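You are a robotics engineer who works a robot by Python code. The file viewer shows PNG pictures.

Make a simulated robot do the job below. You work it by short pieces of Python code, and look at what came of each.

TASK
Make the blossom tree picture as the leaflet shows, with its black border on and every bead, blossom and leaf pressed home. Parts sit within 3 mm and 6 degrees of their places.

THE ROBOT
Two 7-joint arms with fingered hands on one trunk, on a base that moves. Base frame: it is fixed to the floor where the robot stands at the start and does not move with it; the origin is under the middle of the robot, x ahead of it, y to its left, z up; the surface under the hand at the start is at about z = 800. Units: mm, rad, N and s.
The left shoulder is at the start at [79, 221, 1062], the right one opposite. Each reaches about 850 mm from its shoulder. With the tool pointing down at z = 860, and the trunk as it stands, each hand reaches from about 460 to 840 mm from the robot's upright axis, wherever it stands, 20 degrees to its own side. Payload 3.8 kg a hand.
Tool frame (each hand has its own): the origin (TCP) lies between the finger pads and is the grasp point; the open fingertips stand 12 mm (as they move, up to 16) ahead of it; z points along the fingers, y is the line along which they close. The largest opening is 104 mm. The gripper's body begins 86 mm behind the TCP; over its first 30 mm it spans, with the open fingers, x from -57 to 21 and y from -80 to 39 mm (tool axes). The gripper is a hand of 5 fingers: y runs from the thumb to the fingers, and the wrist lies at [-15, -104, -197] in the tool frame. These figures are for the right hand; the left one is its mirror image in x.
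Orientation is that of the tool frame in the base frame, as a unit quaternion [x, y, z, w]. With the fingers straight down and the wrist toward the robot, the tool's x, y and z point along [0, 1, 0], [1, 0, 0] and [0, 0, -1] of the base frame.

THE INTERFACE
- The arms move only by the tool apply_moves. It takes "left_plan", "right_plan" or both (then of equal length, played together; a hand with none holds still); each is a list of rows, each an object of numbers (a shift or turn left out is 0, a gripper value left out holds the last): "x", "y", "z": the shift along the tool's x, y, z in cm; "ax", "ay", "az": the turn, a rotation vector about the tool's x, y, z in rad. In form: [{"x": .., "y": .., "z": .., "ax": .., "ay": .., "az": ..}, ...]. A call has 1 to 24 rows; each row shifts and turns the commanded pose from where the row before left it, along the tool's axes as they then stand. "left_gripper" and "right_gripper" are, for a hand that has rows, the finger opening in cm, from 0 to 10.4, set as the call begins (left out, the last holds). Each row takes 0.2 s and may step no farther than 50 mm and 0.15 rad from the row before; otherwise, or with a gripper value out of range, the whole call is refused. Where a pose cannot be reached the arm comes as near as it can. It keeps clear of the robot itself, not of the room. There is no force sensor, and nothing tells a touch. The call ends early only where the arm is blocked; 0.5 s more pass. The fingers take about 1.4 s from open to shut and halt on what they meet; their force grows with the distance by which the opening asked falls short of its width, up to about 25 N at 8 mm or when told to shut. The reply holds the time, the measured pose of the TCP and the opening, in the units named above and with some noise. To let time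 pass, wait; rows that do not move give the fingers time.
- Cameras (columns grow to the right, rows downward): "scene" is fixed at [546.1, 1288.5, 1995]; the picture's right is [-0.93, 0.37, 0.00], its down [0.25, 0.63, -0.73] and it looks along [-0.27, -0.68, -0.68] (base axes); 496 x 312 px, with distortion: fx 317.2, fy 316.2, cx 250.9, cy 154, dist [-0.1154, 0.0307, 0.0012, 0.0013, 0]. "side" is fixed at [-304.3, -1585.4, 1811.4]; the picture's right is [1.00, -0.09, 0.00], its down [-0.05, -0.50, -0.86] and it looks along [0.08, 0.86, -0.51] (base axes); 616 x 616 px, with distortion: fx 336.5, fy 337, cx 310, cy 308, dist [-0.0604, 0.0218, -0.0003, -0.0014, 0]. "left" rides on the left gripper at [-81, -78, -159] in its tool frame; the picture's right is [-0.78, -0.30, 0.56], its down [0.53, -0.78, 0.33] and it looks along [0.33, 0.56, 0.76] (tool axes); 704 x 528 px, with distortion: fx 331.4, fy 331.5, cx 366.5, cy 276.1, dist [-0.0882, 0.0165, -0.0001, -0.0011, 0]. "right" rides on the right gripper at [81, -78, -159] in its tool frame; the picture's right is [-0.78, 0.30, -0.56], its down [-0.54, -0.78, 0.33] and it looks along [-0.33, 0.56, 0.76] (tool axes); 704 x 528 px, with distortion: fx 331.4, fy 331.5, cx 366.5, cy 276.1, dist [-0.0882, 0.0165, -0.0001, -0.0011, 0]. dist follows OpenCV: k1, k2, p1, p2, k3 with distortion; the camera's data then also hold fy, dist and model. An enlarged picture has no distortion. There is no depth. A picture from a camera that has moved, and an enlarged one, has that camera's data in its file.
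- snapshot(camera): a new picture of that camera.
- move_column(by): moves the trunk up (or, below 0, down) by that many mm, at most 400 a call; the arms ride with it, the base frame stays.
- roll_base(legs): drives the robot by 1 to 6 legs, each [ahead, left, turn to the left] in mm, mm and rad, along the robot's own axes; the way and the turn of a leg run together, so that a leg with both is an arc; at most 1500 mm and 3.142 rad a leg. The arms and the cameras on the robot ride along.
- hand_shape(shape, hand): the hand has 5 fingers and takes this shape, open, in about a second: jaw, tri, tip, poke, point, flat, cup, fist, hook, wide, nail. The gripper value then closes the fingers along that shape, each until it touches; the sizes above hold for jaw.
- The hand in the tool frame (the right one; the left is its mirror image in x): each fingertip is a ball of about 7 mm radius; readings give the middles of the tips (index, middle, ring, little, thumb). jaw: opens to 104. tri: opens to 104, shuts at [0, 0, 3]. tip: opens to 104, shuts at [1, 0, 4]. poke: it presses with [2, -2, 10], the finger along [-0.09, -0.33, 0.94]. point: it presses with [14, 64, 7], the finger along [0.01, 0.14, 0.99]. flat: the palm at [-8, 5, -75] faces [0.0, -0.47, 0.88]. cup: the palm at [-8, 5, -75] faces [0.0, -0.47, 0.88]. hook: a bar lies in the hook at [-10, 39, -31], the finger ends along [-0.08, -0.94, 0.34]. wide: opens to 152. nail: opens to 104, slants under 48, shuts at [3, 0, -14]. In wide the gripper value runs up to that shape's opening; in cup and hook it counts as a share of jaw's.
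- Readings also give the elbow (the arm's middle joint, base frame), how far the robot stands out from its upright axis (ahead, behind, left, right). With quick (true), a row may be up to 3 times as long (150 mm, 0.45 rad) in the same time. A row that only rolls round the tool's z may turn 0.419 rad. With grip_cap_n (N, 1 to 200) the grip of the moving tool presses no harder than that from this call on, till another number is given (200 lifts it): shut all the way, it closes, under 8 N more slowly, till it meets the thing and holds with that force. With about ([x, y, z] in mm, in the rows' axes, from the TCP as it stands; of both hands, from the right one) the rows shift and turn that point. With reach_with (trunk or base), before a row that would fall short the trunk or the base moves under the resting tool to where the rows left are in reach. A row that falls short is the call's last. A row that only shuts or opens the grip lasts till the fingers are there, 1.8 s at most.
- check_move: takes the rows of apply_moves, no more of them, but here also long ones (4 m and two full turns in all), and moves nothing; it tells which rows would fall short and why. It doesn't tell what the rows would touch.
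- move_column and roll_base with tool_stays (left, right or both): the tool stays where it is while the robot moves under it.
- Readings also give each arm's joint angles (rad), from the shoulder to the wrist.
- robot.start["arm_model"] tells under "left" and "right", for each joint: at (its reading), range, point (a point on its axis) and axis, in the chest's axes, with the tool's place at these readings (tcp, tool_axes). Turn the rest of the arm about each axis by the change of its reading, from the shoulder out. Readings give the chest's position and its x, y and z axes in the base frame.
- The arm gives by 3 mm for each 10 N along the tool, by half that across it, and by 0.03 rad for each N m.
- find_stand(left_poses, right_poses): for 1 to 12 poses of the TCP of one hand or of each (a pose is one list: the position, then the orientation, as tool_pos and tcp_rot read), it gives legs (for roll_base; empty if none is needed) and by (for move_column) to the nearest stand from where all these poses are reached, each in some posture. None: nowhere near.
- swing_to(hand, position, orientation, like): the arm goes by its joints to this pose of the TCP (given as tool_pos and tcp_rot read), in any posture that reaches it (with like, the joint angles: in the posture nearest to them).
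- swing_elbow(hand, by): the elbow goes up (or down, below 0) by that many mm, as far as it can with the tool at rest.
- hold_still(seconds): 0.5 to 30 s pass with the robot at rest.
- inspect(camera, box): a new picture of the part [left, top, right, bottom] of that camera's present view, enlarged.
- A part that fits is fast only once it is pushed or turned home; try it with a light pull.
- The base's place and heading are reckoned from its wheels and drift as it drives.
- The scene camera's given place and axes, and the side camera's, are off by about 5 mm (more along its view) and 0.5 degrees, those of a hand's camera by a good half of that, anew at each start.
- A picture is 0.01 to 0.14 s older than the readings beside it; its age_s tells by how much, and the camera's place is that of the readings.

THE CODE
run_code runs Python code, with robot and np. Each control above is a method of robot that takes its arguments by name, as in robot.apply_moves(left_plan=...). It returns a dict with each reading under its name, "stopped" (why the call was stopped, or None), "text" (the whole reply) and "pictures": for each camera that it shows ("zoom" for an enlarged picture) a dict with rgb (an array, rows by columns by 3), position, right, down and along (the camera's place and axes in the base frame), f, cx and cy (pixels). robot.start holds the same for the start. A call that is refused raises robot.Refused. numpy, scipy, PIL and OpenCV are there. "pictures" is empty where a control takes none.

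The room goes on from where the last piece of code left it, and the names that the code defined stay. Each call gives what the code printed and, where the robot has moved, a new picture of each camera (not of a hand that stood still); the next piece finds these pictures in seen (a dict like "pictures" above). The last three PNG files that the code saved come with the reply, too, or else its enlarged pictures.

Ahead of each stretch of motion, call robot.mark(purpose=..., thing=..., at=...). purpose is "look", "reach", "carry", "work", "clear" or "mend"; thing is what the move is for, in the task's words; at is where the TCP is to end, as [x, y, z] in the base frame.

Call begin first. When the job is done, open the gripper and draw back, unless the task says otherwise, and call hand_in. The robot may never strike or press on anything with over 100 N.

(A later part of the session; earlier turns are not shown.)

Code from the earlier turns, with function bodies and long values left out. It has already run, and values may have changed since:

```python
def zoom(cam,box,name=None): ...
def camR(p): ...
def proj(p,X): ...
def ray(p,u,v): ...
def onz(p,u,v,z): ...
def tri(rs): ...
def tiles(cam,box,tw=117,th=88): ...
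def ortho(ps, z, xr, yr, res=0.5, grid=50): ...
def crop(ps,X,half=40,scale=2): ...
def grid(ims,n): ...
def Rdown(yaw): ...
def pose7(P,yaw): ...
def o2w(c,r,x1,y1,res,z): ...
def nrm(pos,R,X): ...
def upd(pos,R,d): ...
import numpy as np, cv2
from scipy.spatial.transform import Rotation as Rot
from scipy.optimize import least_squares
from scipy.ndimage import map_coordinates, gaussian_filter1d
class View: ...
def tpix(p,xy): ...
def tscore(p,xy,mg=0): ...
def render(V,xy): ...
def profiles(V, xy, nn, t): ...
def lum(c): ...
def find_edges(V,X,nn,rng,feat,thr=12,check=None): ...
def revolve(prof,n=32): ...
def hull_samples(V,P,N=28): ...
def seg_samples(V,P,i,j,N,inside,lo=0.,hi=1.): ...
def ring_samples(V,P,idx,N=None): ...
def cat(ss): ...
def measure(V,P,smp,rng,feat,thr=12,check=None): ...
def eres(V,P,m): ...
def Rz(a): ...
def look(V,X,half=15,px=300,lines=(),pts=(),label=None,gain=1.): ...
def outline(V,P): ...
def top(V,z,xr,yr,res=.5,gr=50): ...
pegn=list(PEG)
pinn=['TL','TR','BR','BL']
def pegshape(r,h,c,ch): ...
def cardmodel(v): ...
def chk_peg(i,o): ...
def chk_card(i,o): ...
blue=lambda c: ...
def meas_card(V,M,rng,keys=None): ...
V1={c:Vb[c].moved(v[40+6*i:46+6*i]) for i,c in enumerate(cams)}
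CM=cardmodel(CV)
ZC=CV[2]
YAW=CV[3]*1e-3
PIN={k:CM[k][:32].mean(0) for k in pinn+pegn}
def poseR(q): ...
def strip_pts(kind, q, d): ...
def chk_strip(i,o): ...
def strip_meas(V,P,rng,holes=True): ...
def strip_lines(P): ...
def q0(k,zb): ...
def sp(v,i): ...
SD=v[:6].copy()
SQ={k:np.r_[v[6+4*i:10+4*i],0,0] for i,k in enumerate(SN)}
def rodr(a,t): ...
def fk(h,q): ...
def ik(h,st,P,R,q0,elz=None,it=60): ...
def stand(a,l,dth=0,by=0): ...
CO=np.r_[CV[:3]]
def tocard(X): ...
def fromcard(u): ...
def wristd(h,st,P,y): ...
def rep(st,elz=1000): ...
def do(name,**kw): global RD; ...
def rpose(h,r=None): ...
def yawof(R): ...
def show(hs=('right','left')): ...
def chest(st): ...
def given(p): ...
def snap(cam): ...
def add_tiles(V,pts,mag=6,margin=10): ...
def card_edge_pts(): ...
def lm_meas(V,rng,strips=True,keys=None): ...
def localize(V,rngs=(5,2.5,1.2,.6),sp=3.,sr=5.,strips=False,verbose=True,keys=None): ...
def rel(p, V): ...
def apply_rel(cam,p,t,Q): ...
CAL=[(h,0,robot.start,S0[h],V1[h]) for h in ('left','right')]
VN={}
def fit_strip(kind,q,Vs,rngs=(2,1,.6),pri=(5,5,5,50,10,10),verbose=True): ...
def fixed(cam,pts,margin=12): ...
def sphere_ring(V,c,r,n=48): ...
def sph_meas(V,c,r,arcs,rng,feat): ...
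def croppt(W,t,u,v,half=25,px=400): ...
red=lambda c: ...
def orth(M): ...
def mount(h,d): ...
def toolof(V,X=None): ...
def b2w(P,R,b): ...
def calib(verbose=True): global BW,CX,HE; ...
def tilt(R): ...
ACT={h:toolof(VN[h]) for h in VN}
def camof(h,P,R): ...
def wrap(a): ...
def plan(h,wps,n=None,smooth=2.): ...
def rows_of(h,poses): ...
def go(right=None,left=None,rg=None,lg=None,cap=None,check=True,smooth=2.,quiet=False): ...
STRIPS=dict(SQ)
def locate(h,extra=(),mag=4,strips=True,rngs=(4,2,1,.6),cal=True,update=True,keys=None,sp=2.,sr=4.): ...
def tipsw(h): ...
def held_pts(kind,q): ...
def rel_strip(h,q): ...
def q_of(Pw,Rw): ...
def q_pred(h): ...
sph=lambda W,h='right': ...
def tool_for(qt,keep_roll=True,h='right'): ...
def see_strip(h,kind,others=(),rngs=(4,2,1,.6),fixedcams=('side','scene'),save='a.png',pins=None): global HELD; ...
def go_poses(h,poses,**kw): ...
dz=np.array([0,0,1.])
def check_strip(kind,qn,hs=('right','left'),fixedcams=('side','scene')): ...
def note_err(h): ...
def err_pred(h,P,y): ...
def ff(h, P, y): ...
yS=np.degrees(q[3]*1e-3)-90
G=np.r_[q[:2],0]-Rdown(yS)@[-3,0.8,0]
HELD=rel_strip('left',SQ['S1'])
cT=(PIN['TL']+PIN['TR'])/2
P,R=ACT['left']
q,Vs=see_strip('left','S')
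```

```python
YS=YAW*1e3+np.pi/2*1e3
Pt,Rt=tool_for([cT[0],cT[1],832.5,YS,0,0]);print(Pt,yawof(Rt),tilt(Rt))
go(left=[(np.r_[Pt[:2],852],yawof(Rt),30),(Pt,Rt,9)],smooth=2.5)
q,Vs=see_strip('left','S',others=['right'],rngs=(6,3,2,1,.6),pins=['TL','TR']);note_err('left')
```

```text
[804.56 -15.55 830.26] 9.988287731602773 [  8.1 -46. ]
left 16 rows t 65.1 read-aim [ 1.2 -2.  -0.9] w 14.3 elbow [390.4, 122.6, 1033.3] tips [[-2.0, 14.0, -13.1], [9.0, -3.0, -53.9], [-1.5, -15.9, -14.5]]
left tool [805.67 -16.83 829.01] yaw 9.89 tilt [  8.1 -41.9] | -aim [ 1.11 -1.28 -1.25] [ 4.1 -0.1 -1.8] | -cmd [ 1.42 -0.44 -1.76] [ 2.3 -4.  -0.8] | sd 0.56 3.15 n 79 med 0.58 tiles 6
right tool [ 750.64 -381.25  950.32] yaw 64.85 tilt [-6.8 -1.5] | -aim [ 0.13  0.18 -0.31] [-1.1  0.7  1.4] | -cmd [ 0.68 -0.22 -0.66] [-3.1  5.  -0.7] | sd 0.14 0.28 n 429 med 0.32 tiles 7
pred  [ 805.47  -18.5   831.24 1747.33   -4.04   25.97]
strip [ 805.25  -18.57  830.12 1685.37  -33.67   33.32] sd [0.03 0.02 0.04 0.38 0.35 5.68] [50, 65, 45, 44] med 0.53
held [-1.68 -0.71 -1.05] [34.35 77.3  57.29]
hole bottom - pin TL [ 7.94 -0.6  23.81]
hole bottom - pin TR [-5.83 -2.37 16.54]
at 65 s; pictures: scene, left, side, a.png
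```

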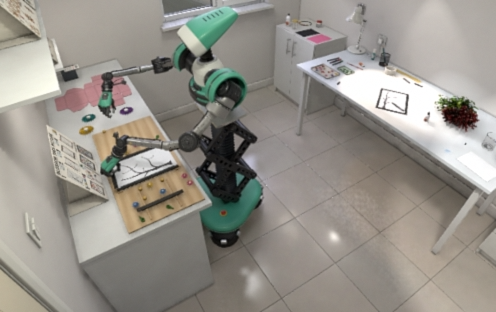

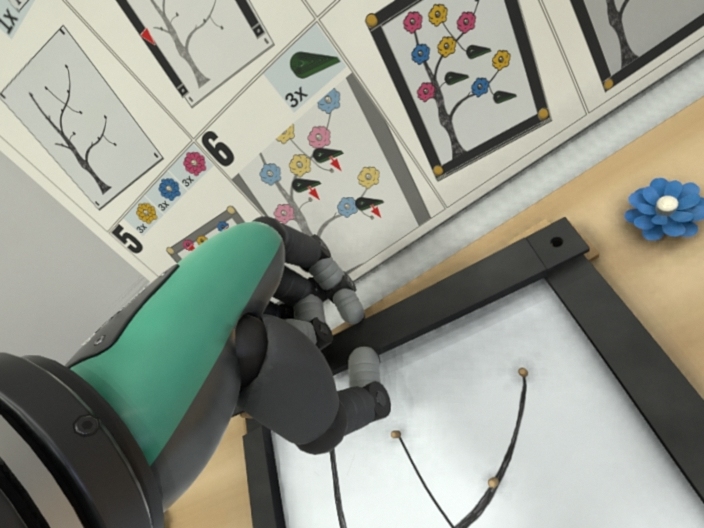

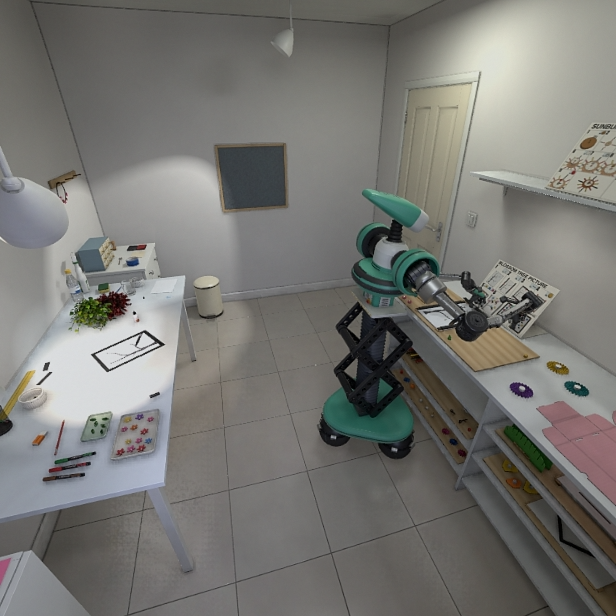

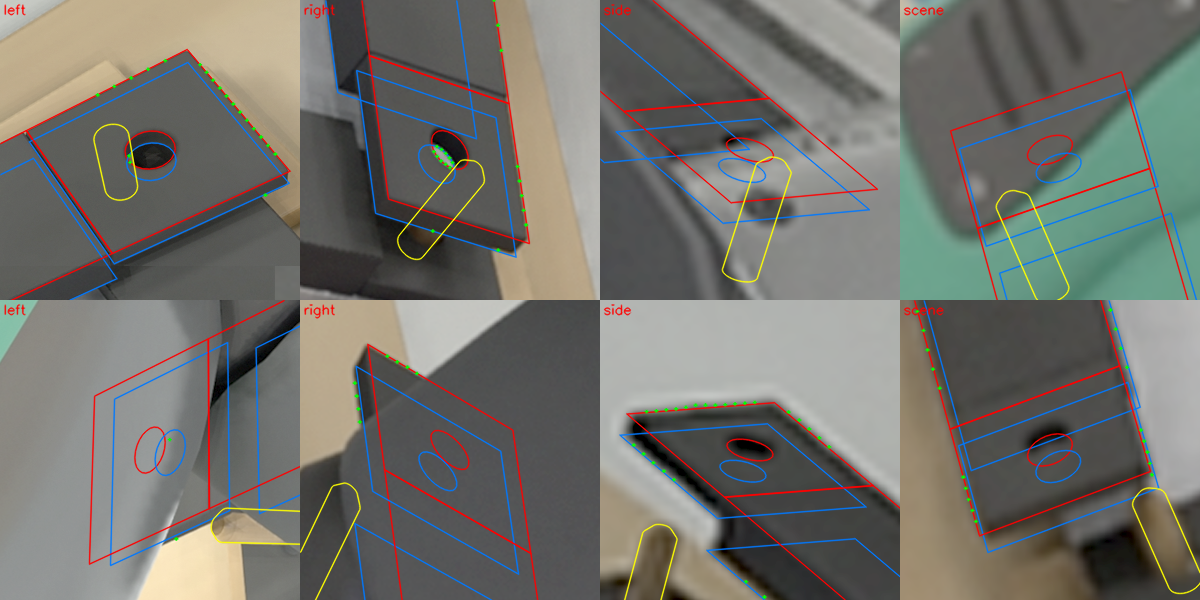

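```python
res_=0.2;xr=(470,800);yr=(-130,70)
im=np.array(top(V1['right'],ZC,xr,yr,res_,0)).astype(np.float32);g=cv2.GaussianBlur(im[...,2],(0,0),1.5)
m=(g<120).astype(np.uint8);m=cv2.morphologyEx(m,cv2.MORPH_CLOSE,np.ones((7,7)))
cs,_=cv2.findContours(m,cv2.RETR_EXTERNAL,cv2.CHAIN_APPROX_NONE);c=max(cs,key=len)[:,0].astype(float)
c=gaussian_filter1d(c,5,axis=0,mode='wrap');X=np.c_[xr[1]-c[:,1]*res_,yr[1]-c[:,0]*res_,np.full(len(c),ZC)]
T=np.roll(X,-4,0)-np.roll(X,4,0);T/=np.linalg.norm(T,axis=1)[:,None]
X,T=X[::15],T[::15];N_=np.c_[T[:,1],-T[:,0],np.zeros(len(T))]
def inm(Q): return m[np.clip(((xr[1]-Q[:,0])/res_).round().astype(int),0,m.shape[0]-1),np.clip(((yr[1]-Q[:,1])/res_).round().astype(int),0,m.shape[1]-1)]
if inm(X+N_*.6).mean()>.5: N_=-N_
k=np.min([np.linalg.norm(X-PIN[p],axis=1) for p in pegn],0)>7;X,T,N_=X[k],T[k],N_[k]
def chk_tree(i,o): return lum(o)>90 and abs(o[0]-o[2])<0.16*o[0] and lum(i)<lum(o)*.75 and abs(i[0]-i[2])<18
def n2d(V,X,T,N):
    d=V.n(X+T*.1)-V.n(X-T*.1);d/=np.linalg.norm(d,axis=1)[:,None]+1e-12;nn=np.c_[d[:,1],-d[:,0]]
    return nn*np.sign(np.sum((V.n(X+N*.1)-V.n(X))*nn,1))[:,None]
offs=[]
for W in (V1['right'],V1['left'],CAL[2][4],CAL[4][4],CAL[7][4]):
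    xy,w=find_edges(W,X,n2d(W,X,T,N_),.8,blue,20,chk_tree)
    Y=np.array([W.onz(a,ZC) for a in xy]);offs.append(np.where(w>0,np.sum((Y-X)*N_,1),np.nan))
offs=np.array(offs);k=(np.isfinite(offs).sum(0)>=3);med=np.nanmedian(offs[:,k],0);sd=np.nanstd(offs[:,k],0)
print(len(X),k.sum(),np.nanmedian(np.abs(offs[:,k]-med),1))
TX=(X[k]+N_[k]*med[:,None])[sd<.12];TT=T[k][sd<.12];TN=N_[k][sd<.12];print(len(TX))
_lm0=lm_meas
def lm_meas(V,rng,strips=True,keys=None):
    out=_lm0(V,rng,strips,keys);i=np.arange(len(TX))
    m=measure(V,TX,(i,i,np.zeros((len(i),1)),n2d(V,TX,TT,TN)),rng,blue,20,chk_tree)
    if len(m[0])>=5: out.append(('tree',TX,m[:5]+(m[5]*.6,)))
    return out
def fit_joint(ptsf,measf,q,Vs,pri,rngs=(2,1,.6),verbose=True):
    q0=np.array(q,float);n=len(q0);x=np.r_[q0,np.zeros(6*len(Vs))];pri=np.array(pri,float)
    Ls=[np.linalg.cholesky(np.linalg.inv(V.cov*4 if hasattr(V,'cov') else np.diag([.12,.12,.12,.01,.01,.01])**2)).T for V in Vs]
    mv=lambda x:[V.moved(x[n+6*i:n+6*i+6]) for i,V in enumerate(Vs)]
    for rng in rngs:
        P=ptsf(x[:n]);ms=[measf(V,P,rng*(1.5 if V.cam in('side','scene') else 1)) for V in mv(x)]
        def rho(r,s): return np.sign(r)*s*np.sqrt(np.log1p((r/s)**2)) if rng<=1.5 else np.sign(r)*s*np.sqrt(2*(np.sqrt(1+(r/s)**2)-1))
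        def res(x):
            P=ptsf(x[:n]);return np.concatenate([(x[:n]-q0)/pri]+[L@x[n+6*i:n+6*i+6] for i,L in enumerate(Ls)]+[rho(eres(V,P,m),max(1,rng)) for V,m in zip(mv(x),ms)])
        s=least_squares(res,x,x_scale='jac');x=s.x
    if verbose: print('fit',x[:n],'sd',np.sqrt(np.diag(np.linalg.inv(s.jac.T@s.jac)))[:n],[len(m[0]) for m in ms],'med %.2f'%np.median(np.abs(s.fun[n+6*len(Vs):])))
    return x[:n],ms,mv(x)
def see_strip(h,kind,others=(),rngs=(4,2,1,.6),fixedcams=('side','scene'),save='a.png',pins=None):
    global HELD
    V=locate(h,held_pts(kind,q_pred(h)),cal=False);qp=q_pred(h);Vs=[V]
    for o in others: Vs.append(locate(o,held_pts(kind,qp),cal=False))
    Vs+=[fixed(c,held_pts(kind,qp)) for c in fixedcams]
    print('pred',qp)
    q,ms,Vs=fit_joint(lambda q:strip_pts(kind,q,SD),strip_meas,qp,Vs,(5,5,5,50,50,100),rngs);ACT[h]=toolof(Vs[0])
    HELD=rel_strip(h,q);print('held',HELD[0],Rot.from_matrix(HELD[1]@np.diag([-1,1,-1]) if HELD[1][0,0]<0 else HELD[1]@np.diag([1,-1,-1])).as_rotvec()*1e3)
    P=strip_pts(kind,q,SD)
    for X in (P[121],P[123]):
        k=min(pinn,key=lambda k:np.linalg.norm(PIN[k]-X));print('hole bottom - pin',k,(X-PIN[k]).round(2))
    ex=lambda W:[(outline(W,CM[k]),(255,255,0)) for k in (pins or [])]
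    ims=[look(W,X,18,300,strip_lines(P)+ex(W),[(m[4],(0,255,0))],W.cam,gain=1.6) for X in (P[122],P[120]) for W,m in zip(Vs,ms)]
    grid(ims,len(Vs)).save(save);return q,Vs
q,Vs=see_strip('left','S',others=['right'],rngs=(2,1,.6),pins=['TL','TR'])
print({k:len(m[0]) for k,_,m in VN['left'].ms})
add_tiles(Vs[0],tipsw('left')[::2],6,25)
grid([look(W,q[:3]+[0,0,6],25,400,gain=1.8) for W in (Vs[0],fixed('side',[q[:3]]),fixed('scene',[q[:3]]))],3).save('b.png')
```

```text
384 382 [0.01 0.02 0.03 0.03 0.01]
353
left tool [805.64 -16.87 829.22] yaw 9.87 tilt [ 11.3 -41.7] | -aim [-0.03 -0.04  0.21] [ 0.2 -3.2 -0.4] | -cmd [ 1.4  -0.48 -1.55] [ 2.6 -7.2 -1.1] | sd 0.34 1.90 n 174 med 0.33 tiles 6
right tool [ 750.51 -381.19  950.36] yaw 64.83 tilt [-6.5 -1.7] | -aim [-0.14  0.06  0.04] [-0.2 -0.4 -0.2] | -cmd [ 0.54 -0.16 -0.61] [-3.3  4.7 -0.9] | sd 0.14 0.25 n 746 med 0.22 tiles 7
pred [ 805.22  -18.61  830.34 1684.56  -33.53   30.13]
fit [ 805.19  -18.57  830.22 1686.58  -34.2    20.26] sd [0.04 0.05 0.07 0.48 0.5  4.15] [49, 65, 43, 46] med 0.34
held [-1.69 -0.75 -1.11] [21.45 77.52 56.8 ]
hole bottom - pin TL [ 7.67 -0.63 23.96]
hole bottom - pin TR [-5.8  -2.36 16.58]
{'g4': 26, 'g6': 13, 'g7': 26, 'L1': 15, 'L2': 14, 'tree': 80}
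at 65 s; pictures: a.png, b.png
```

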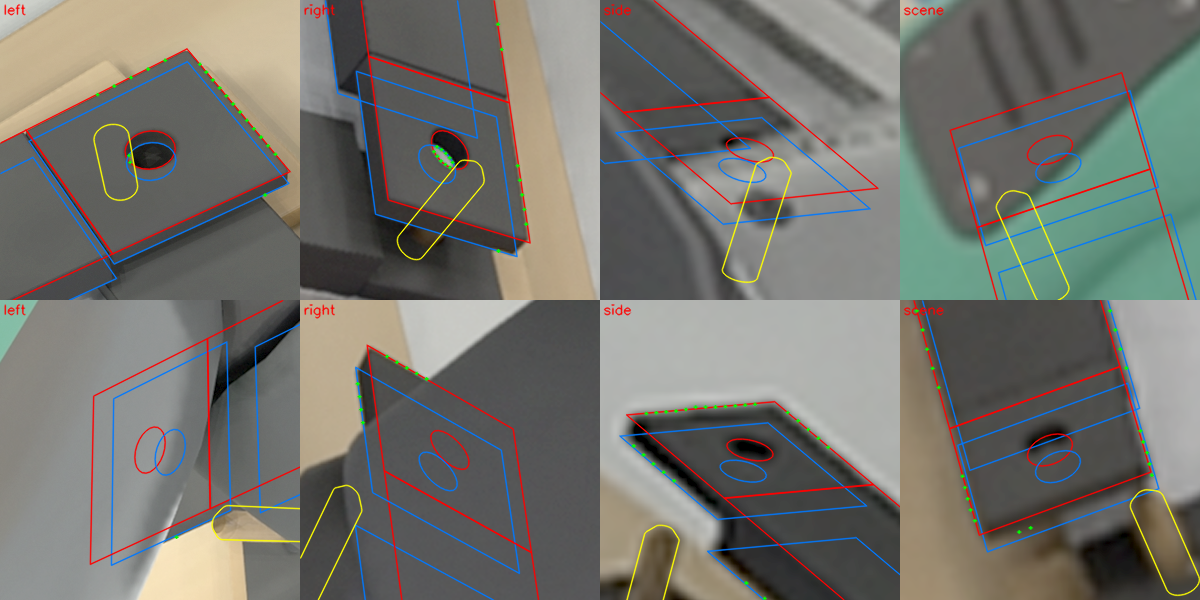

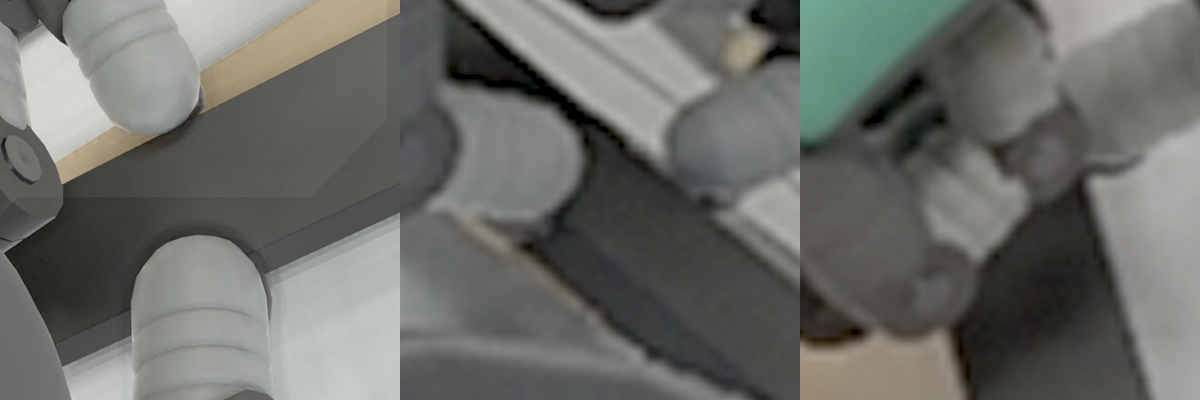

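```python
P1,R1=tool_for([q[0],q[1],831,q[3]+5,-15,0]);P2,R2=tool_for([(q[0]+cT[0])/2,(q[1]+cT[1])/2,830.5,(q[3]+YS)/2,-3,0]);Pt,Rt=tool_for([cT[0],cT[1],829.6,YS,2,0]);print(Pt,yawof(Rt),tilt(Rt))
P3,R3=tool_for([cT[0],cT[1],830,YS-8,1,0])
go_poses('left',[(P1,R1),(P2,R2),(P3,R3),(Pt,Rt)])
q,Vs=see_strip('left','S',others=['right'],rngs=(4,2,1,.6),pins=['TL','TR'])
```

```text
[804.72 -15.48 828.36] 13.515431671193848 [ 18.4 -76.7]
left 4 rows t 66.1 read-aim [-1.6 -0.1 -0. ] w 14.3 tips [[-2.0, 14.0, -13.1], [9.0, -3.0, -53.9], [-1.5, -15.9, -14.5]]
left tool [803.49 -15.59 828.38] yaw 13.45 tilt [ 17.  -79.7] | -aim [-1.23 -0.1   0.03] [-2.9  1.4 -1.2] | -cmd [ 0.18 -0.53 -1.71] [-0.7 -2.8 -1.5] | sd 0.38 2.11 n 179 med 0.37 tiles 7
right tool [ 750.6  -381.23  950.33] yaw 64.84 tilt [-6.6 -1.5] | -aim [ 0.09 -0.04 -0.03] [0.1 0.2 0.1] | -cmd [ 0.63 -0.2  -0.65] [-3.2  4.8 -0.8] | sd 0.13 0.23 n 748 med 0.20 tiles 7
pred [ 803.13  -17.31  829.63 1747.94    4.65   20.99]
fit [ 803.03  -17.04  829.3  1749.89  -26.6    23.28] sd [0.04 0.04 0.06 0.45 0.45 3.41] [59, 76, 25, 41] med 0.44
held [-1.46 -0.82 -1.14] [ 18.4  108.02  55.82]
hole bottom - pin TL [-1.24 -0.04 22.22]
hole bottom - pin TR [-1.17  0.19 16.48]
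at 66 s; pictures: scene, left, side, a.png
```

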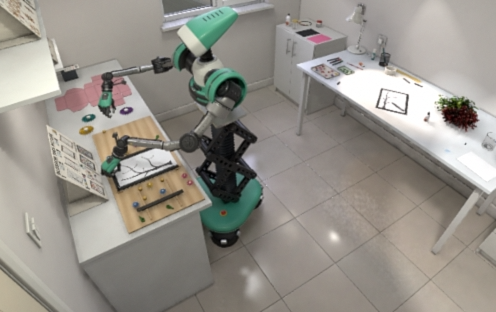

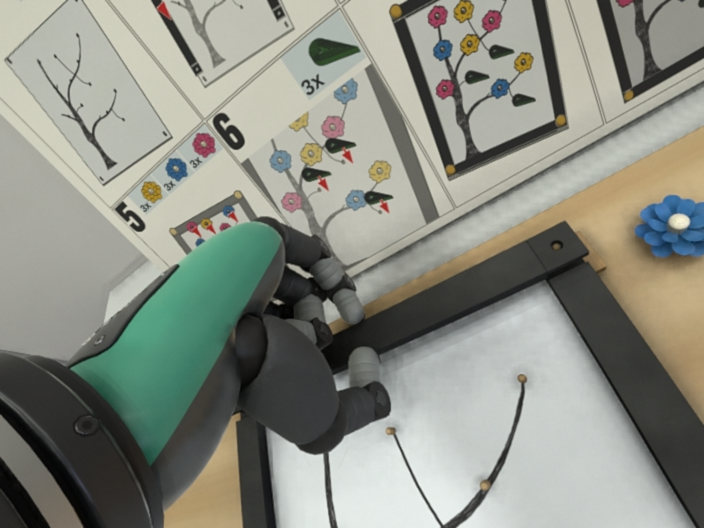

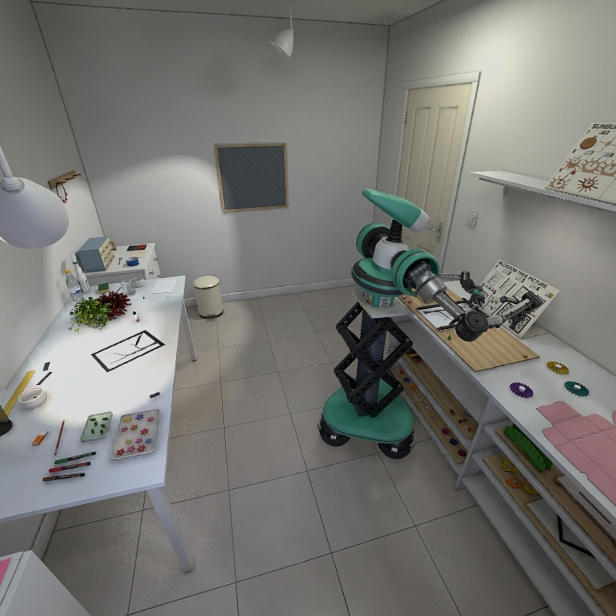

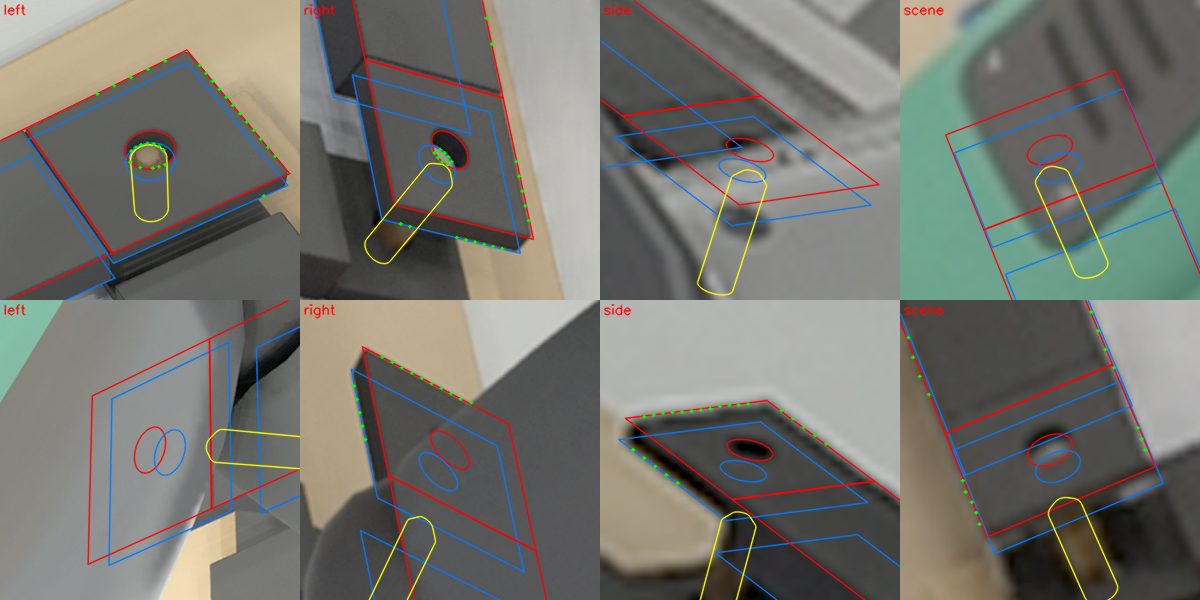

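```python
P,R=ACT['left'];d=np.array([1.15,0,0])
go_poses('left',[(P+d,R),(P+d-1*dz,R),(P+d-2.5*dz,R)])
q,Vs=see_strip('left','S',others=['right'],rngs=(8,4,2,1,.6),pins=['TL','TR'])
```

```text
left 3 rows t 67.2 read-aim [ 0.4 -1.6  1.5] w 14.3 tips [[-2.0, 14.0, -13.1], [9.0, -3.0, -53.9], [-1.5, -15.9, -14.5]]
left tool [805.54 -15.81 826.45] yaw 13.43 tilt [ 16.6 -79.5] | -aim [ 0.89 -0.29  0.91] [ 0.3 -4.1 -1.3] | -cmd [ 1.07 -0.76 -1.14] [-0.5 -2.4 -1.8] | sd 0.43 2.45 n 173 med 0.37 tiles 7
right tool [ 750.64 -381.21  950.36] yaw 64.85 tilt [-6.5 -1.6] | -aim [0.04 0.02 0.03] [-0.  -0.1  0.2] | -cmd [ 0.67 -0.18 -0.61] [-3.2  4.7 -0.6] | sd 0.13 0.23 n 732 med 0.23 tiles 7
pred [ 805.06  -17.33  827.71 1748.43  -26.16   19.23]
fit [ 804.96  -17.22  827.49 1750.23  -36.03   24.66] sd [0.04 0.05 0.07 0.45 0.48 3.45] [54, 73, 25, 40] med 0.28
held [-1.39 -0.93 -1.26] [ 18.47 118.44  54.76]
hole bottom - pin TL [ 0.69 -0.3  21.43]
hole bottom - pin TR [ 0.79 -0.   13.65]
at 67 s; pictures: scene, side, a.png
```

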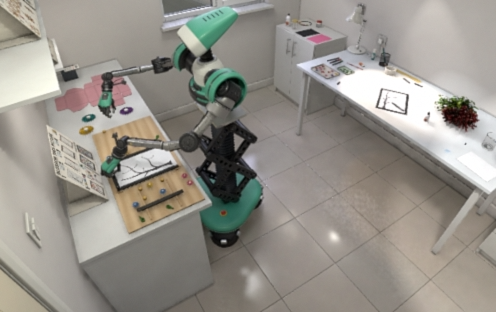

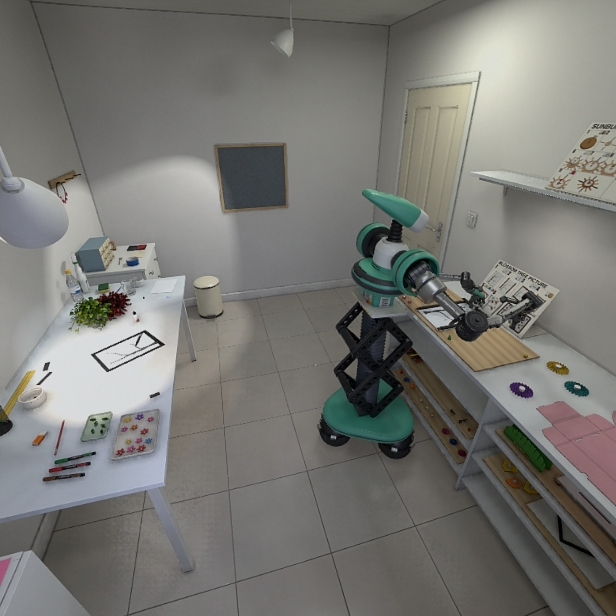

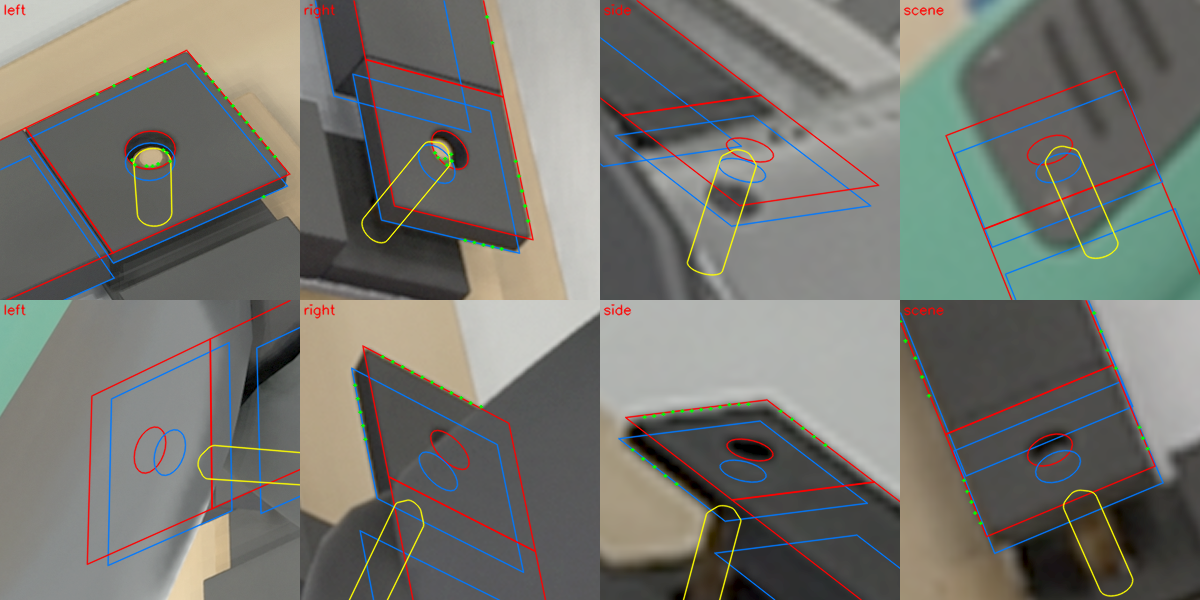

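```python
ps=[tool_for([cT[0]+.15,cT[1]+.1,z_,YS,p_,0]) for z_,p_ in ((826.8,-30),(825.3,-23),(823.3,-16),(821,-10))]
go_poses('left',ps)
q,Vs=see_strip('left','S',others=['right'],rngs=(6,3,2,1,.6),pins=['TL','TR'])
```

```text
left 4 rows t 68.5 read-aim [-1.3 -1.4 -1.2] w 14.2 tips [[-2.0, 14.0, -13.1], [9.0, -3.0, -53.9], [-1.5, -15.9, -14.5]]
left tool [804.39 -15.69 816.12] yaw 13.50 tilt [-11.3 -95.9] | -aim [-0.73 -0.01 -3.48] [ 9.  36.6  1.4] | -cmd [ 0.34 -0.73 -4.95] [ 7.  39.1  0.3] | sd 0.29 1.71 n 186 med 0.91 tiles 7
right tool [ 750.66 -381.08  950.37] yaw 64.86 tilt [-6.8 -1.7] | -aim [0.02 0.13 0.01] [-0.2  0.3  0.1] | -cmd [ 0.69 -0.05 -0.61] [-3.4  5.  -0.6] | sd 0.13 0.23 n 714 med 0.21 tiles 7
pred [ 803.83  -17.13  817.53 1749.84  -25.35   50.22]
fit [ 802.39  -15.56  821.45 1732.42  -27.79   -5.35] sd [0.08 0.09 0.11 0.91 1.32 5.74] [52, 53, 37, 35] med 0.65
held [ 0.25 -2.03 -4.38] [-26.08 119.85  74.24]
hole bottom - pin TL [-0.19  1.72 14.51]
hole bottom - pin TR [-3.76  1.33  8.51]
at 68 s; pictures: scene, left, side, a.png
```

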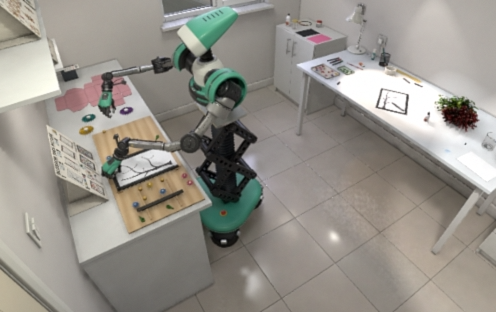

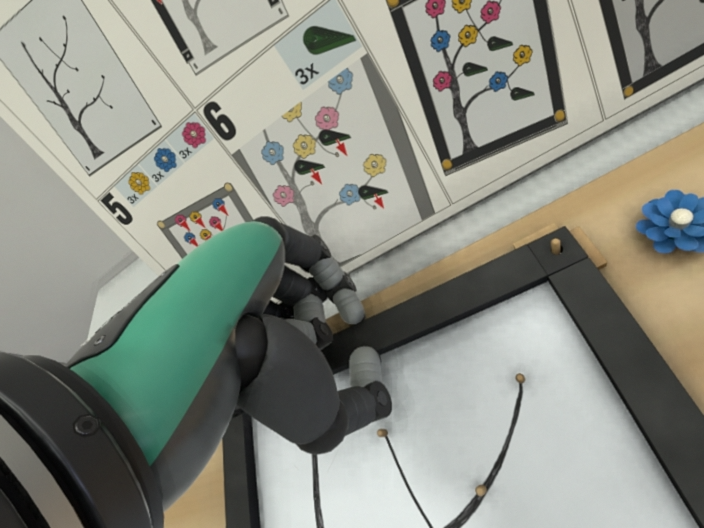

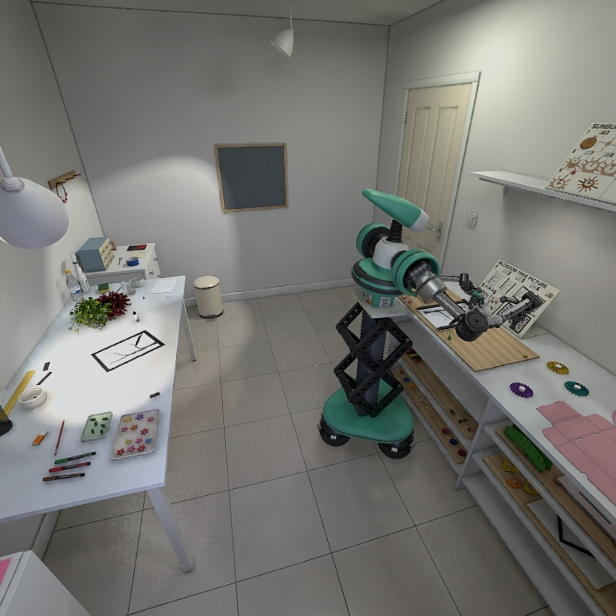

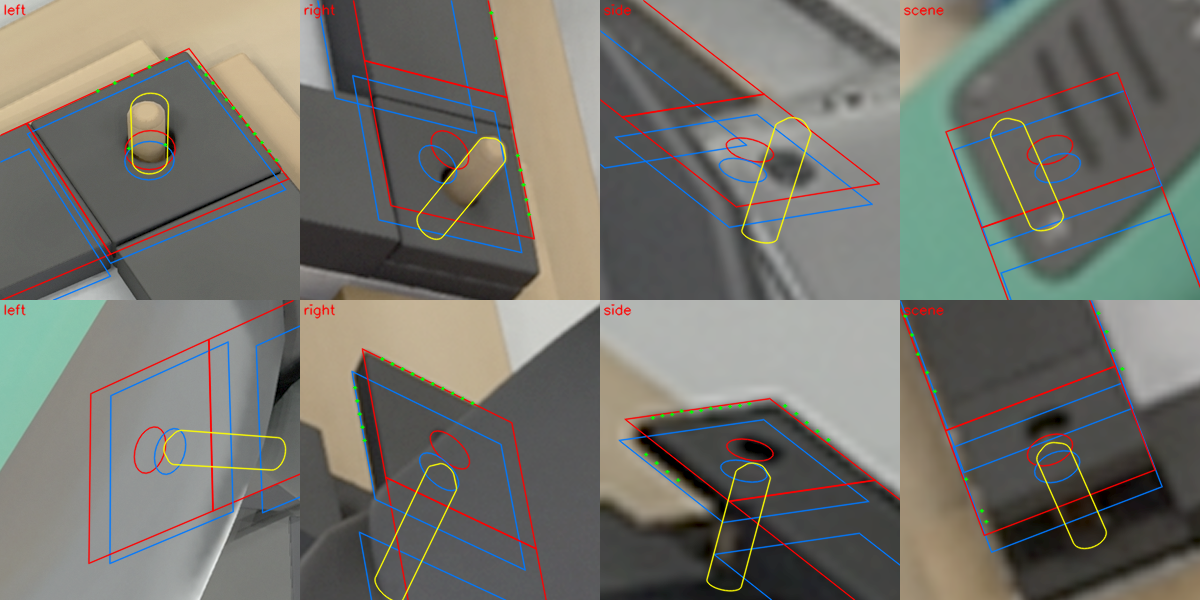

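```python
def localize(V,rngs=(5,2.5,1.2,.6),sp=3.,sr=5.,strips=False,verbose=True,keys=None):
    d=np.zeros(6);rngs=list(rngs)+[rngs[-1]]
    for rng in rngs:
        W=V.moved(d);ms=lm_meas(W,rng,strips,keys)
        if rng>2.1 and sum(k in pegn+pinn for k,_,m in ms)>=3: ms=[a for a in ms if a[0]!='tree']
        if rng>.7: ms=[(k,P,m[:5]+(np.minimum(m[5],W.depth(P[m[0]])/(rng*.25)),)) for k,P,m in ms]
        def res(d):
            W=V.moved(d);r=np.concatenate([eres(W,P,m) for k,P,m in ms])
            return np.concatenate([d[:3]/sp,d[3:]/sr,np.sign(r)*np.sqrt(np.log1p(r*r))*(.5 if rng>.7 else 1)])
        s=least_squares(res,d);d=s.x
    cov=np.linalg.inv(s.jac.T@s.jac);W=V.moved(d);W.cov=cov;W.ms=ms
    if verbose: print(V.cam,'loc d',d,'sd',np.sqrt(np.diag(cov)),'n',len(s.fun),'med %.2f'%np.median(np.abs(s.fun[6:])),{k:len(m[0]) for k,P,m in ms})
    return W
ACT['left']=ps[-1]
HELD=rel_strip('left',np.r_[cT[:2],821.0,YS,-55,20])
q,Vs=see_strip('left','S',others=['right'],rngs=(3,2,1,.6),pins=['TL','TR'])
```

```text
left tool [804.37 -15.89 819.08] yaw 13.35 tilt [ 26.5 -99. ] | -aim [-0.76 -0.21 -0.52] [ 6.  -1.6 -1. ] | -cmd [ 0.32 -0.93 -1.99] [ 4.1  0.9 -2.2] | sd 0.27 1.57 n 183 med 0.44 tiles 7
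right tool [ 750.61 -381.1   950.36] yaw 64.85 tilt [-6.6 -1.6] | -aim [-0.05 -0.03 -0.01] [ 0.1 -0.2 -0.1] | -cmd [ 0.64 -0.07 -0.61] [-3.3  4.8 -0.6] | sd 0.12 0.22 n 707 med 0.21 tiles 7
pred [ 803.6   -17.42  820.47 1747.7   -60.61   17.39]
fit [ 803.55  -17.09  820.51 1748.44  -45.55   12.47] sd [0.05 0.05 0.07 0.58 0.65 4.4 ] [53, 60, 37, 35] med 0.30
held [-1.15 -1.07 -1.42] [ 15.68 148.23  54.85]
hole bottom - pin TL [-0.59 -0.22 15.48]
hole bottom - pin TR [-0.85  0.09  5.64]
at 68 s; pictures: a.png
```

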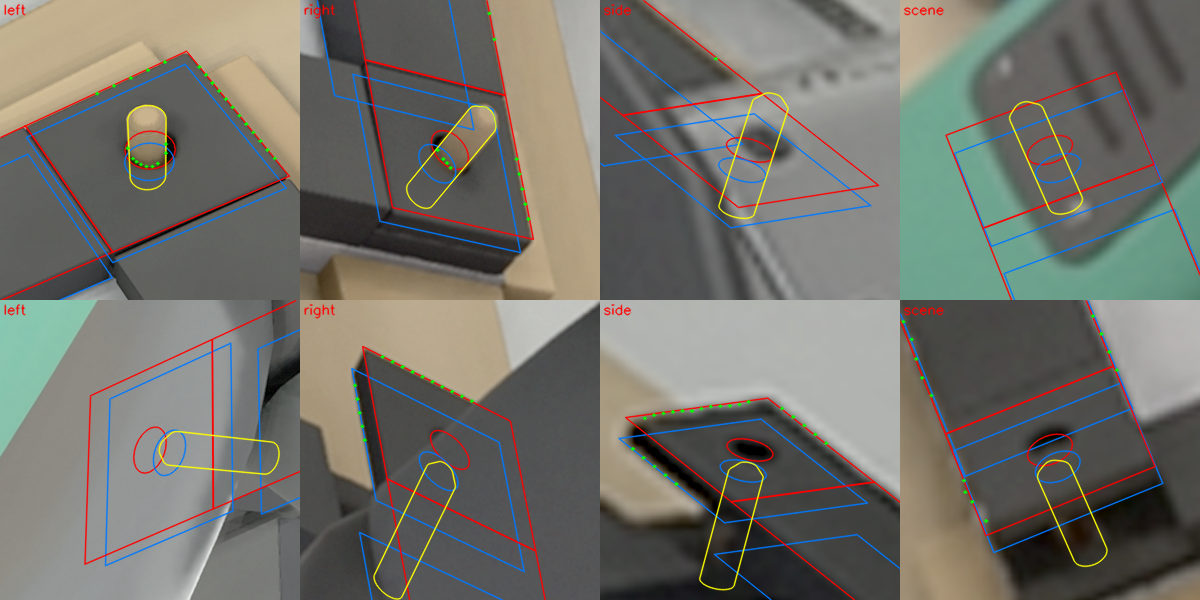

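```python
P,R=ACT['left'];d=np.array([.4,.1,0])
go_poses('left',[(P+d-1*dz,R),(P+d-2.5*dz,R),(P+d-4.2*dz,R),(P+d-5.8*dz,R)])
HELD=rel_strip('left',np.r_[cT[:2],815,YS,0,10])
q,Vs=see_strip('left','S',others=['right'],rngs=(3,2,1,.6),pins=['TL','TR'])
```

```text
left 4 rows t 69.6 read-aim [1.5 0.9 1.8] w 13.7 tips [[-2.0, 14.0, -13.1], [9.0, -3.0, -53.9], [-3.1, -16.1, -15.3]]
left tool [805.46 -14.93 813.82] yaw 13.30 tilt [ 26.6 -98.6] | -aim [0.7  0.84 0.64] [ 0.5 -1.5 -1. ] | -cmd [ 1.   -0.05 -1.45] [ 4.4  0.7 -3. ] | sd 0.29 1.74 n 170 med 0.44 tiles 7
right tool [ 750.16 -381.43  950.36] yaw 64.80 tilt [-6.6 -1.6] | -aim [-0.44 -0.33  0.  ] [ 0. -0. -1.] | -cmd [ 0.2  -0.4  -0.61] [-3.3  4.8 -1.6] | sd 0.12 0.22 n 701 med 0.22 tiles 7
pred [ 805.05  -16.37  815.64 1748.04   -0.24    8.47]
fit [ 804.82  -16.6   815.22 1748.78   -2.56    3.09] sd [0.04 0.05 0.07 0.55 0.6  4.33] [60, 63, 32, 38] med 0.44
held [-1.62 -1.   -1.28] [  8.77 104.68  53.74]
hole bottom - pin TL [0.53 0.54 5.55]
hole bottom - pin TR [0.44 0.66 5.  ]
at 70 s; pictures: scene, left, side, a.png
```

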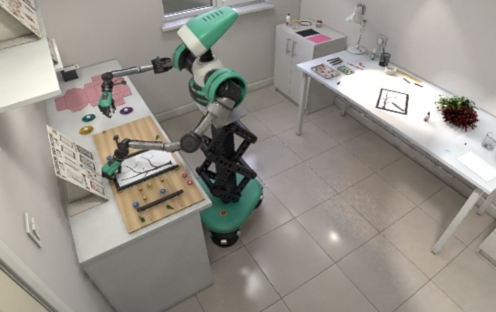

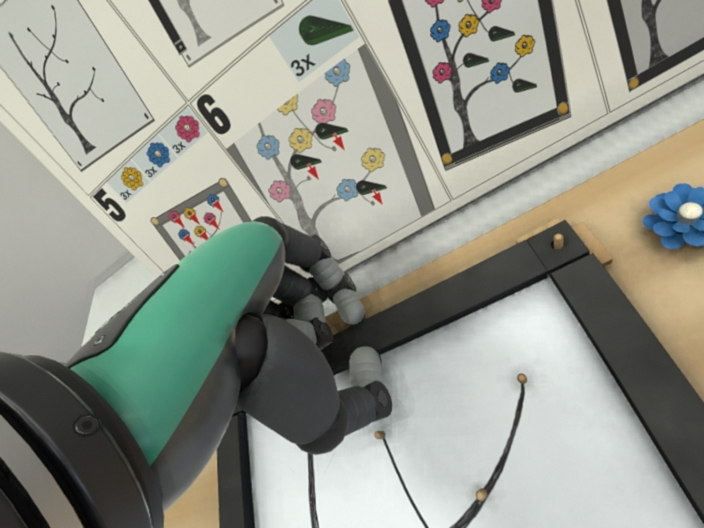

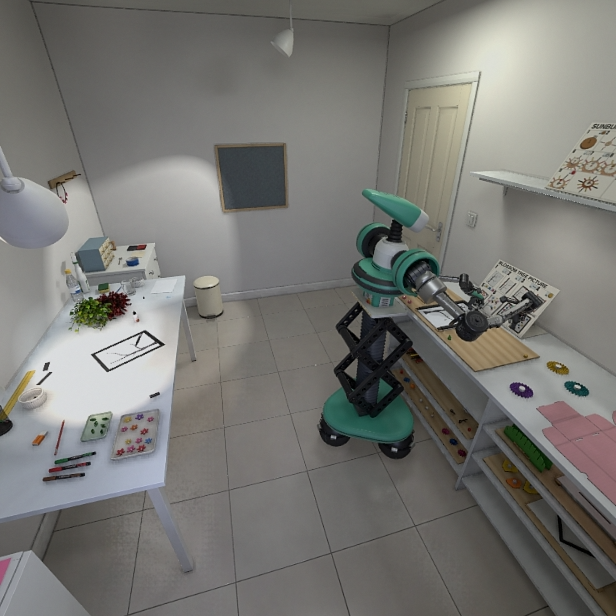

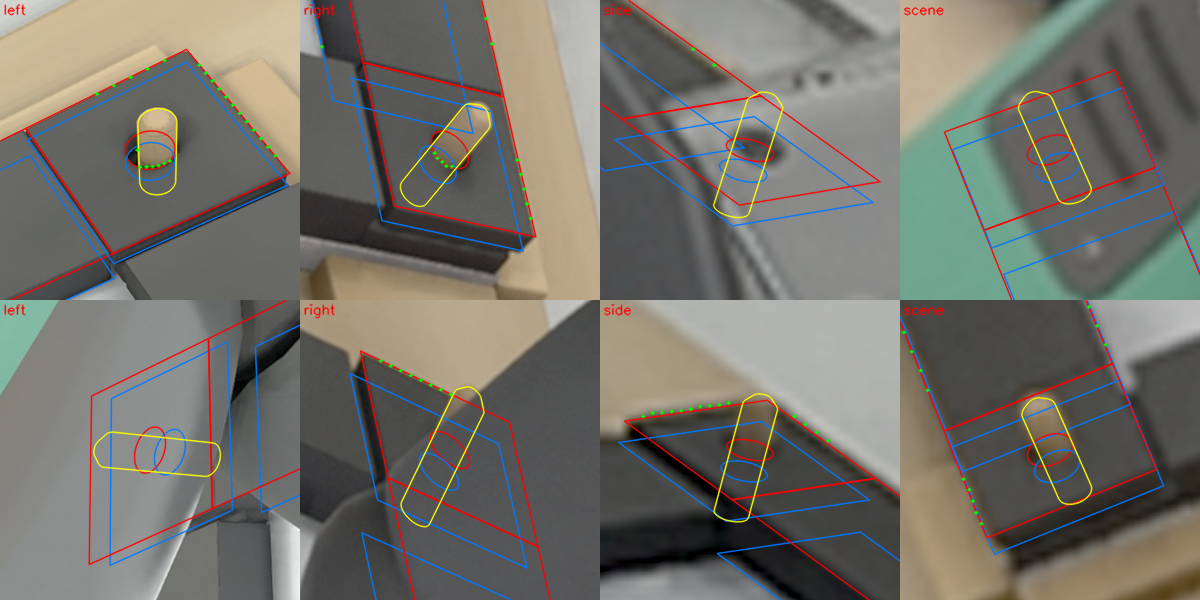

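```python
robot.mark(purpose='clear',thing='first short border strip',at=[805,-15,855])
go(left=[],lg=27)
STRIPS['S1']=np.r_[q[:2],814.9,q[3],0,0]
q=SQ['S2'];yS=np.degrees(q[3]*1e-3)-90
G=np.r_[q[:2],0]-Rdown(yS)@[-1.3,0,0];G[2]=809.8
robot.mark(purpose='reach',thing='second short border strip',at=[float(a) for a in G.round(0)])
P,R=ACT['left']
go(left=[(np.r_[P[:2],856],yawof(R),14),(np.r_[G[:2],856],yS,36),(G+[0,0,18],yS,12)])
Vl=locate('left',held_pts('S',q));note_err('left')
locate('right',cal=False)
q1=check_strip('S',STRIPS['S1'],hs=('right',))
```

```text
left 1 rows t 71.0 read-aim [ 0.9 -0.1  1.4] w 27.2 elbow [388.3, 124.8, 1028.4] tips [[-2.3, 20.9, -14.0], [9.0, -3.0, -48.6], [-2.2, -21.7, -15.4]]
left 19 rows t 75.2 read-aim [-0.  -0.8 -2.2] w 27.2 elbow [266.1, 307.4, 1068.7] tips [[-2.3, 20.9, -14.0], [8.8, -3.8, -47.6], [-1.8, -20.6, -15.0]]
left tool [599.33 240.79 825.48] yaw -79.90 tilt [-0.3 -5.7] | -aim [-1.41  0.31 -2.32] [-5.7  0.3 -2.7] | -cmd [ 0.37  0.82 -2.47] [-1.3  1.2 -5.8] | sd 0.06 0.14 n 993 med 0.27 tiles 9
right tool [ 749.86 -381.53  950.59] yaw 64.76 tilt [-5.8 -1.8] | -aim [-0.31 -0.09  0.23] [-0.2 -0.8 -0.6] | -cmd [-0.11 -0.5  -0.38] [-3.5  4.  -2.2] | sd 0.13 0.22 n 853 med 0.25 tiles 5
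strip [ 805.12  -16.49  814.51 1750.05    0.29   -7.34] sd [0.03 0.09 0.04 0.38 0.39 3.14] [116, 86, 115] med 0.26
hole bottom - pin TL [0.64 0.63 4.53]
hole bottom - pin TR [0.82 0.8  4.59]
at 75 s; pictures: scene, left, side, a.png
```

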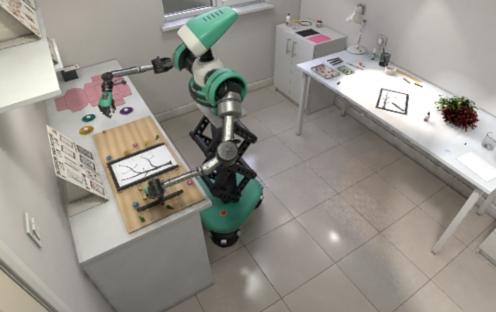

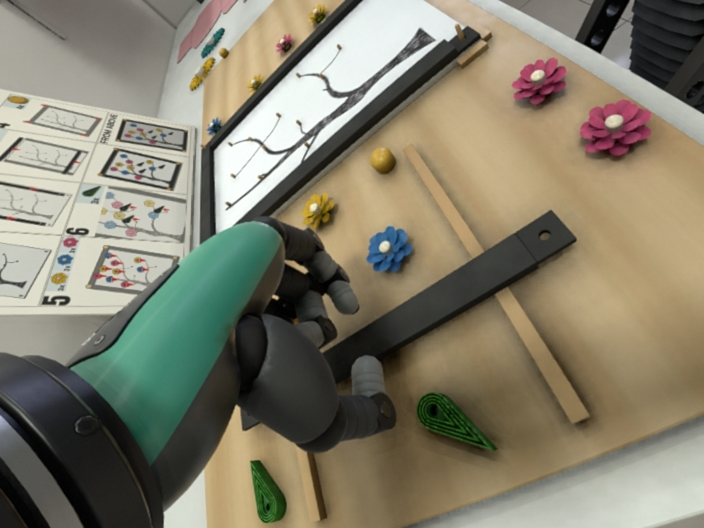

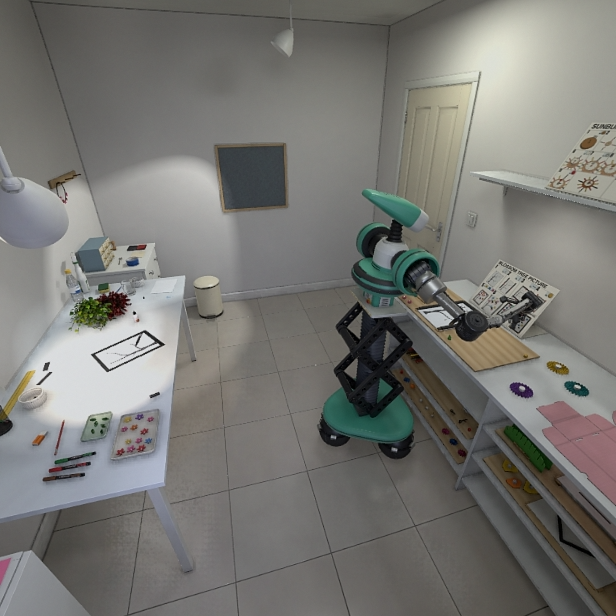

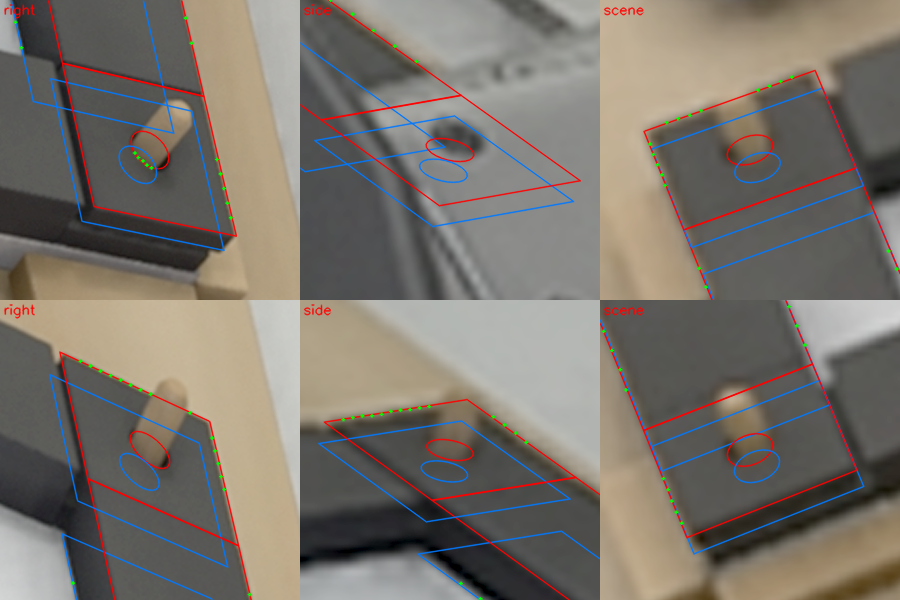

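```python
STRIPS['S1']=np.r_[q1[:4],0,0]
FIX={c:View(c,V1[c].pos,V1[c].R) for c in ('side','scene')};SHIFT=np.zeros(3)
def cardshift(V,x):
    Q=Rz(-x[2]*1e-3);return View(V.cam,Q@(V.pos-CO-np.r_[x[:2],0])+CO,V.R@Q.T,V.tiles)
def track_card():
    global SHIFT
    Vs=[]
    for c in FIX:
        W=View(c,FIX[c].pos,FIX[c].R,[]);add_tiles(W,[PIN[k] for k in pegn+pinn]+[fromcard([-140,40,0])],6,6);Vs.append(W)
    x=SHIFT.copy()
    for rng in (2,1.2,.9):
        ms=[lm_meas(cardshift(W,x),rng,False) for W in Vs]
        s=least_squares(lambda x:np.concatenate([(x-SHIFT)/[1,1,3]]+[eres(cardshift(W,x),P,m) for W,mm in zip(Vs,ms) for k,P,m in mm]),x,loss='cauchy');x=s.x
    print('card shift',x,[sum(len(m[0]) for k,P,m in mm) for mm in ms]);SHIFT=x
    for c in FIX: FC[c]=cardshift(FIX[c],x)
FC={}
def fixed(cam,pts,margin=12):
    V=View(cam,FC[cam].pos,FC[cam].R,[]);add_tiles(V,pts,6,margin);return V
track_card()
del STRIPS['S2']
Vl=locate('left',held_pts('S',q),cal=False)
q,ms,_=fit_joint(lambda q:strip_pts('S',q,SD),strip_meas,q,[Vl]+[fixed(c,held_pts('S',q)) for c in FC],(5,5,.3,50,.1,.1))
```

```text
card shift [ 0.4  -0.16  1.68] [239, 608]
left tool [599.39 240.83 825.44] yaw -79.91 tilt [-0.6 -6. ] | -aim [ 0.06  0.04 -0.04] [-0.3  0.3 -0.3] | -cmd [ 0.43  0.87 -2.51] [-1.5  1.5 -6. ] | sd 0.07 0.18 n 922 med 0.30 tiles 7
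fit [599.54 240.47 816.08 177.45  -0.01  -0.  ] sd [0.07 0.07 0.09 0.27 0.1  0.1 ] [90, 6, 113] med 0.30
at 75 s; pictures: 767_zoom.png, 768_zoom.png, 769_zoom.png
```

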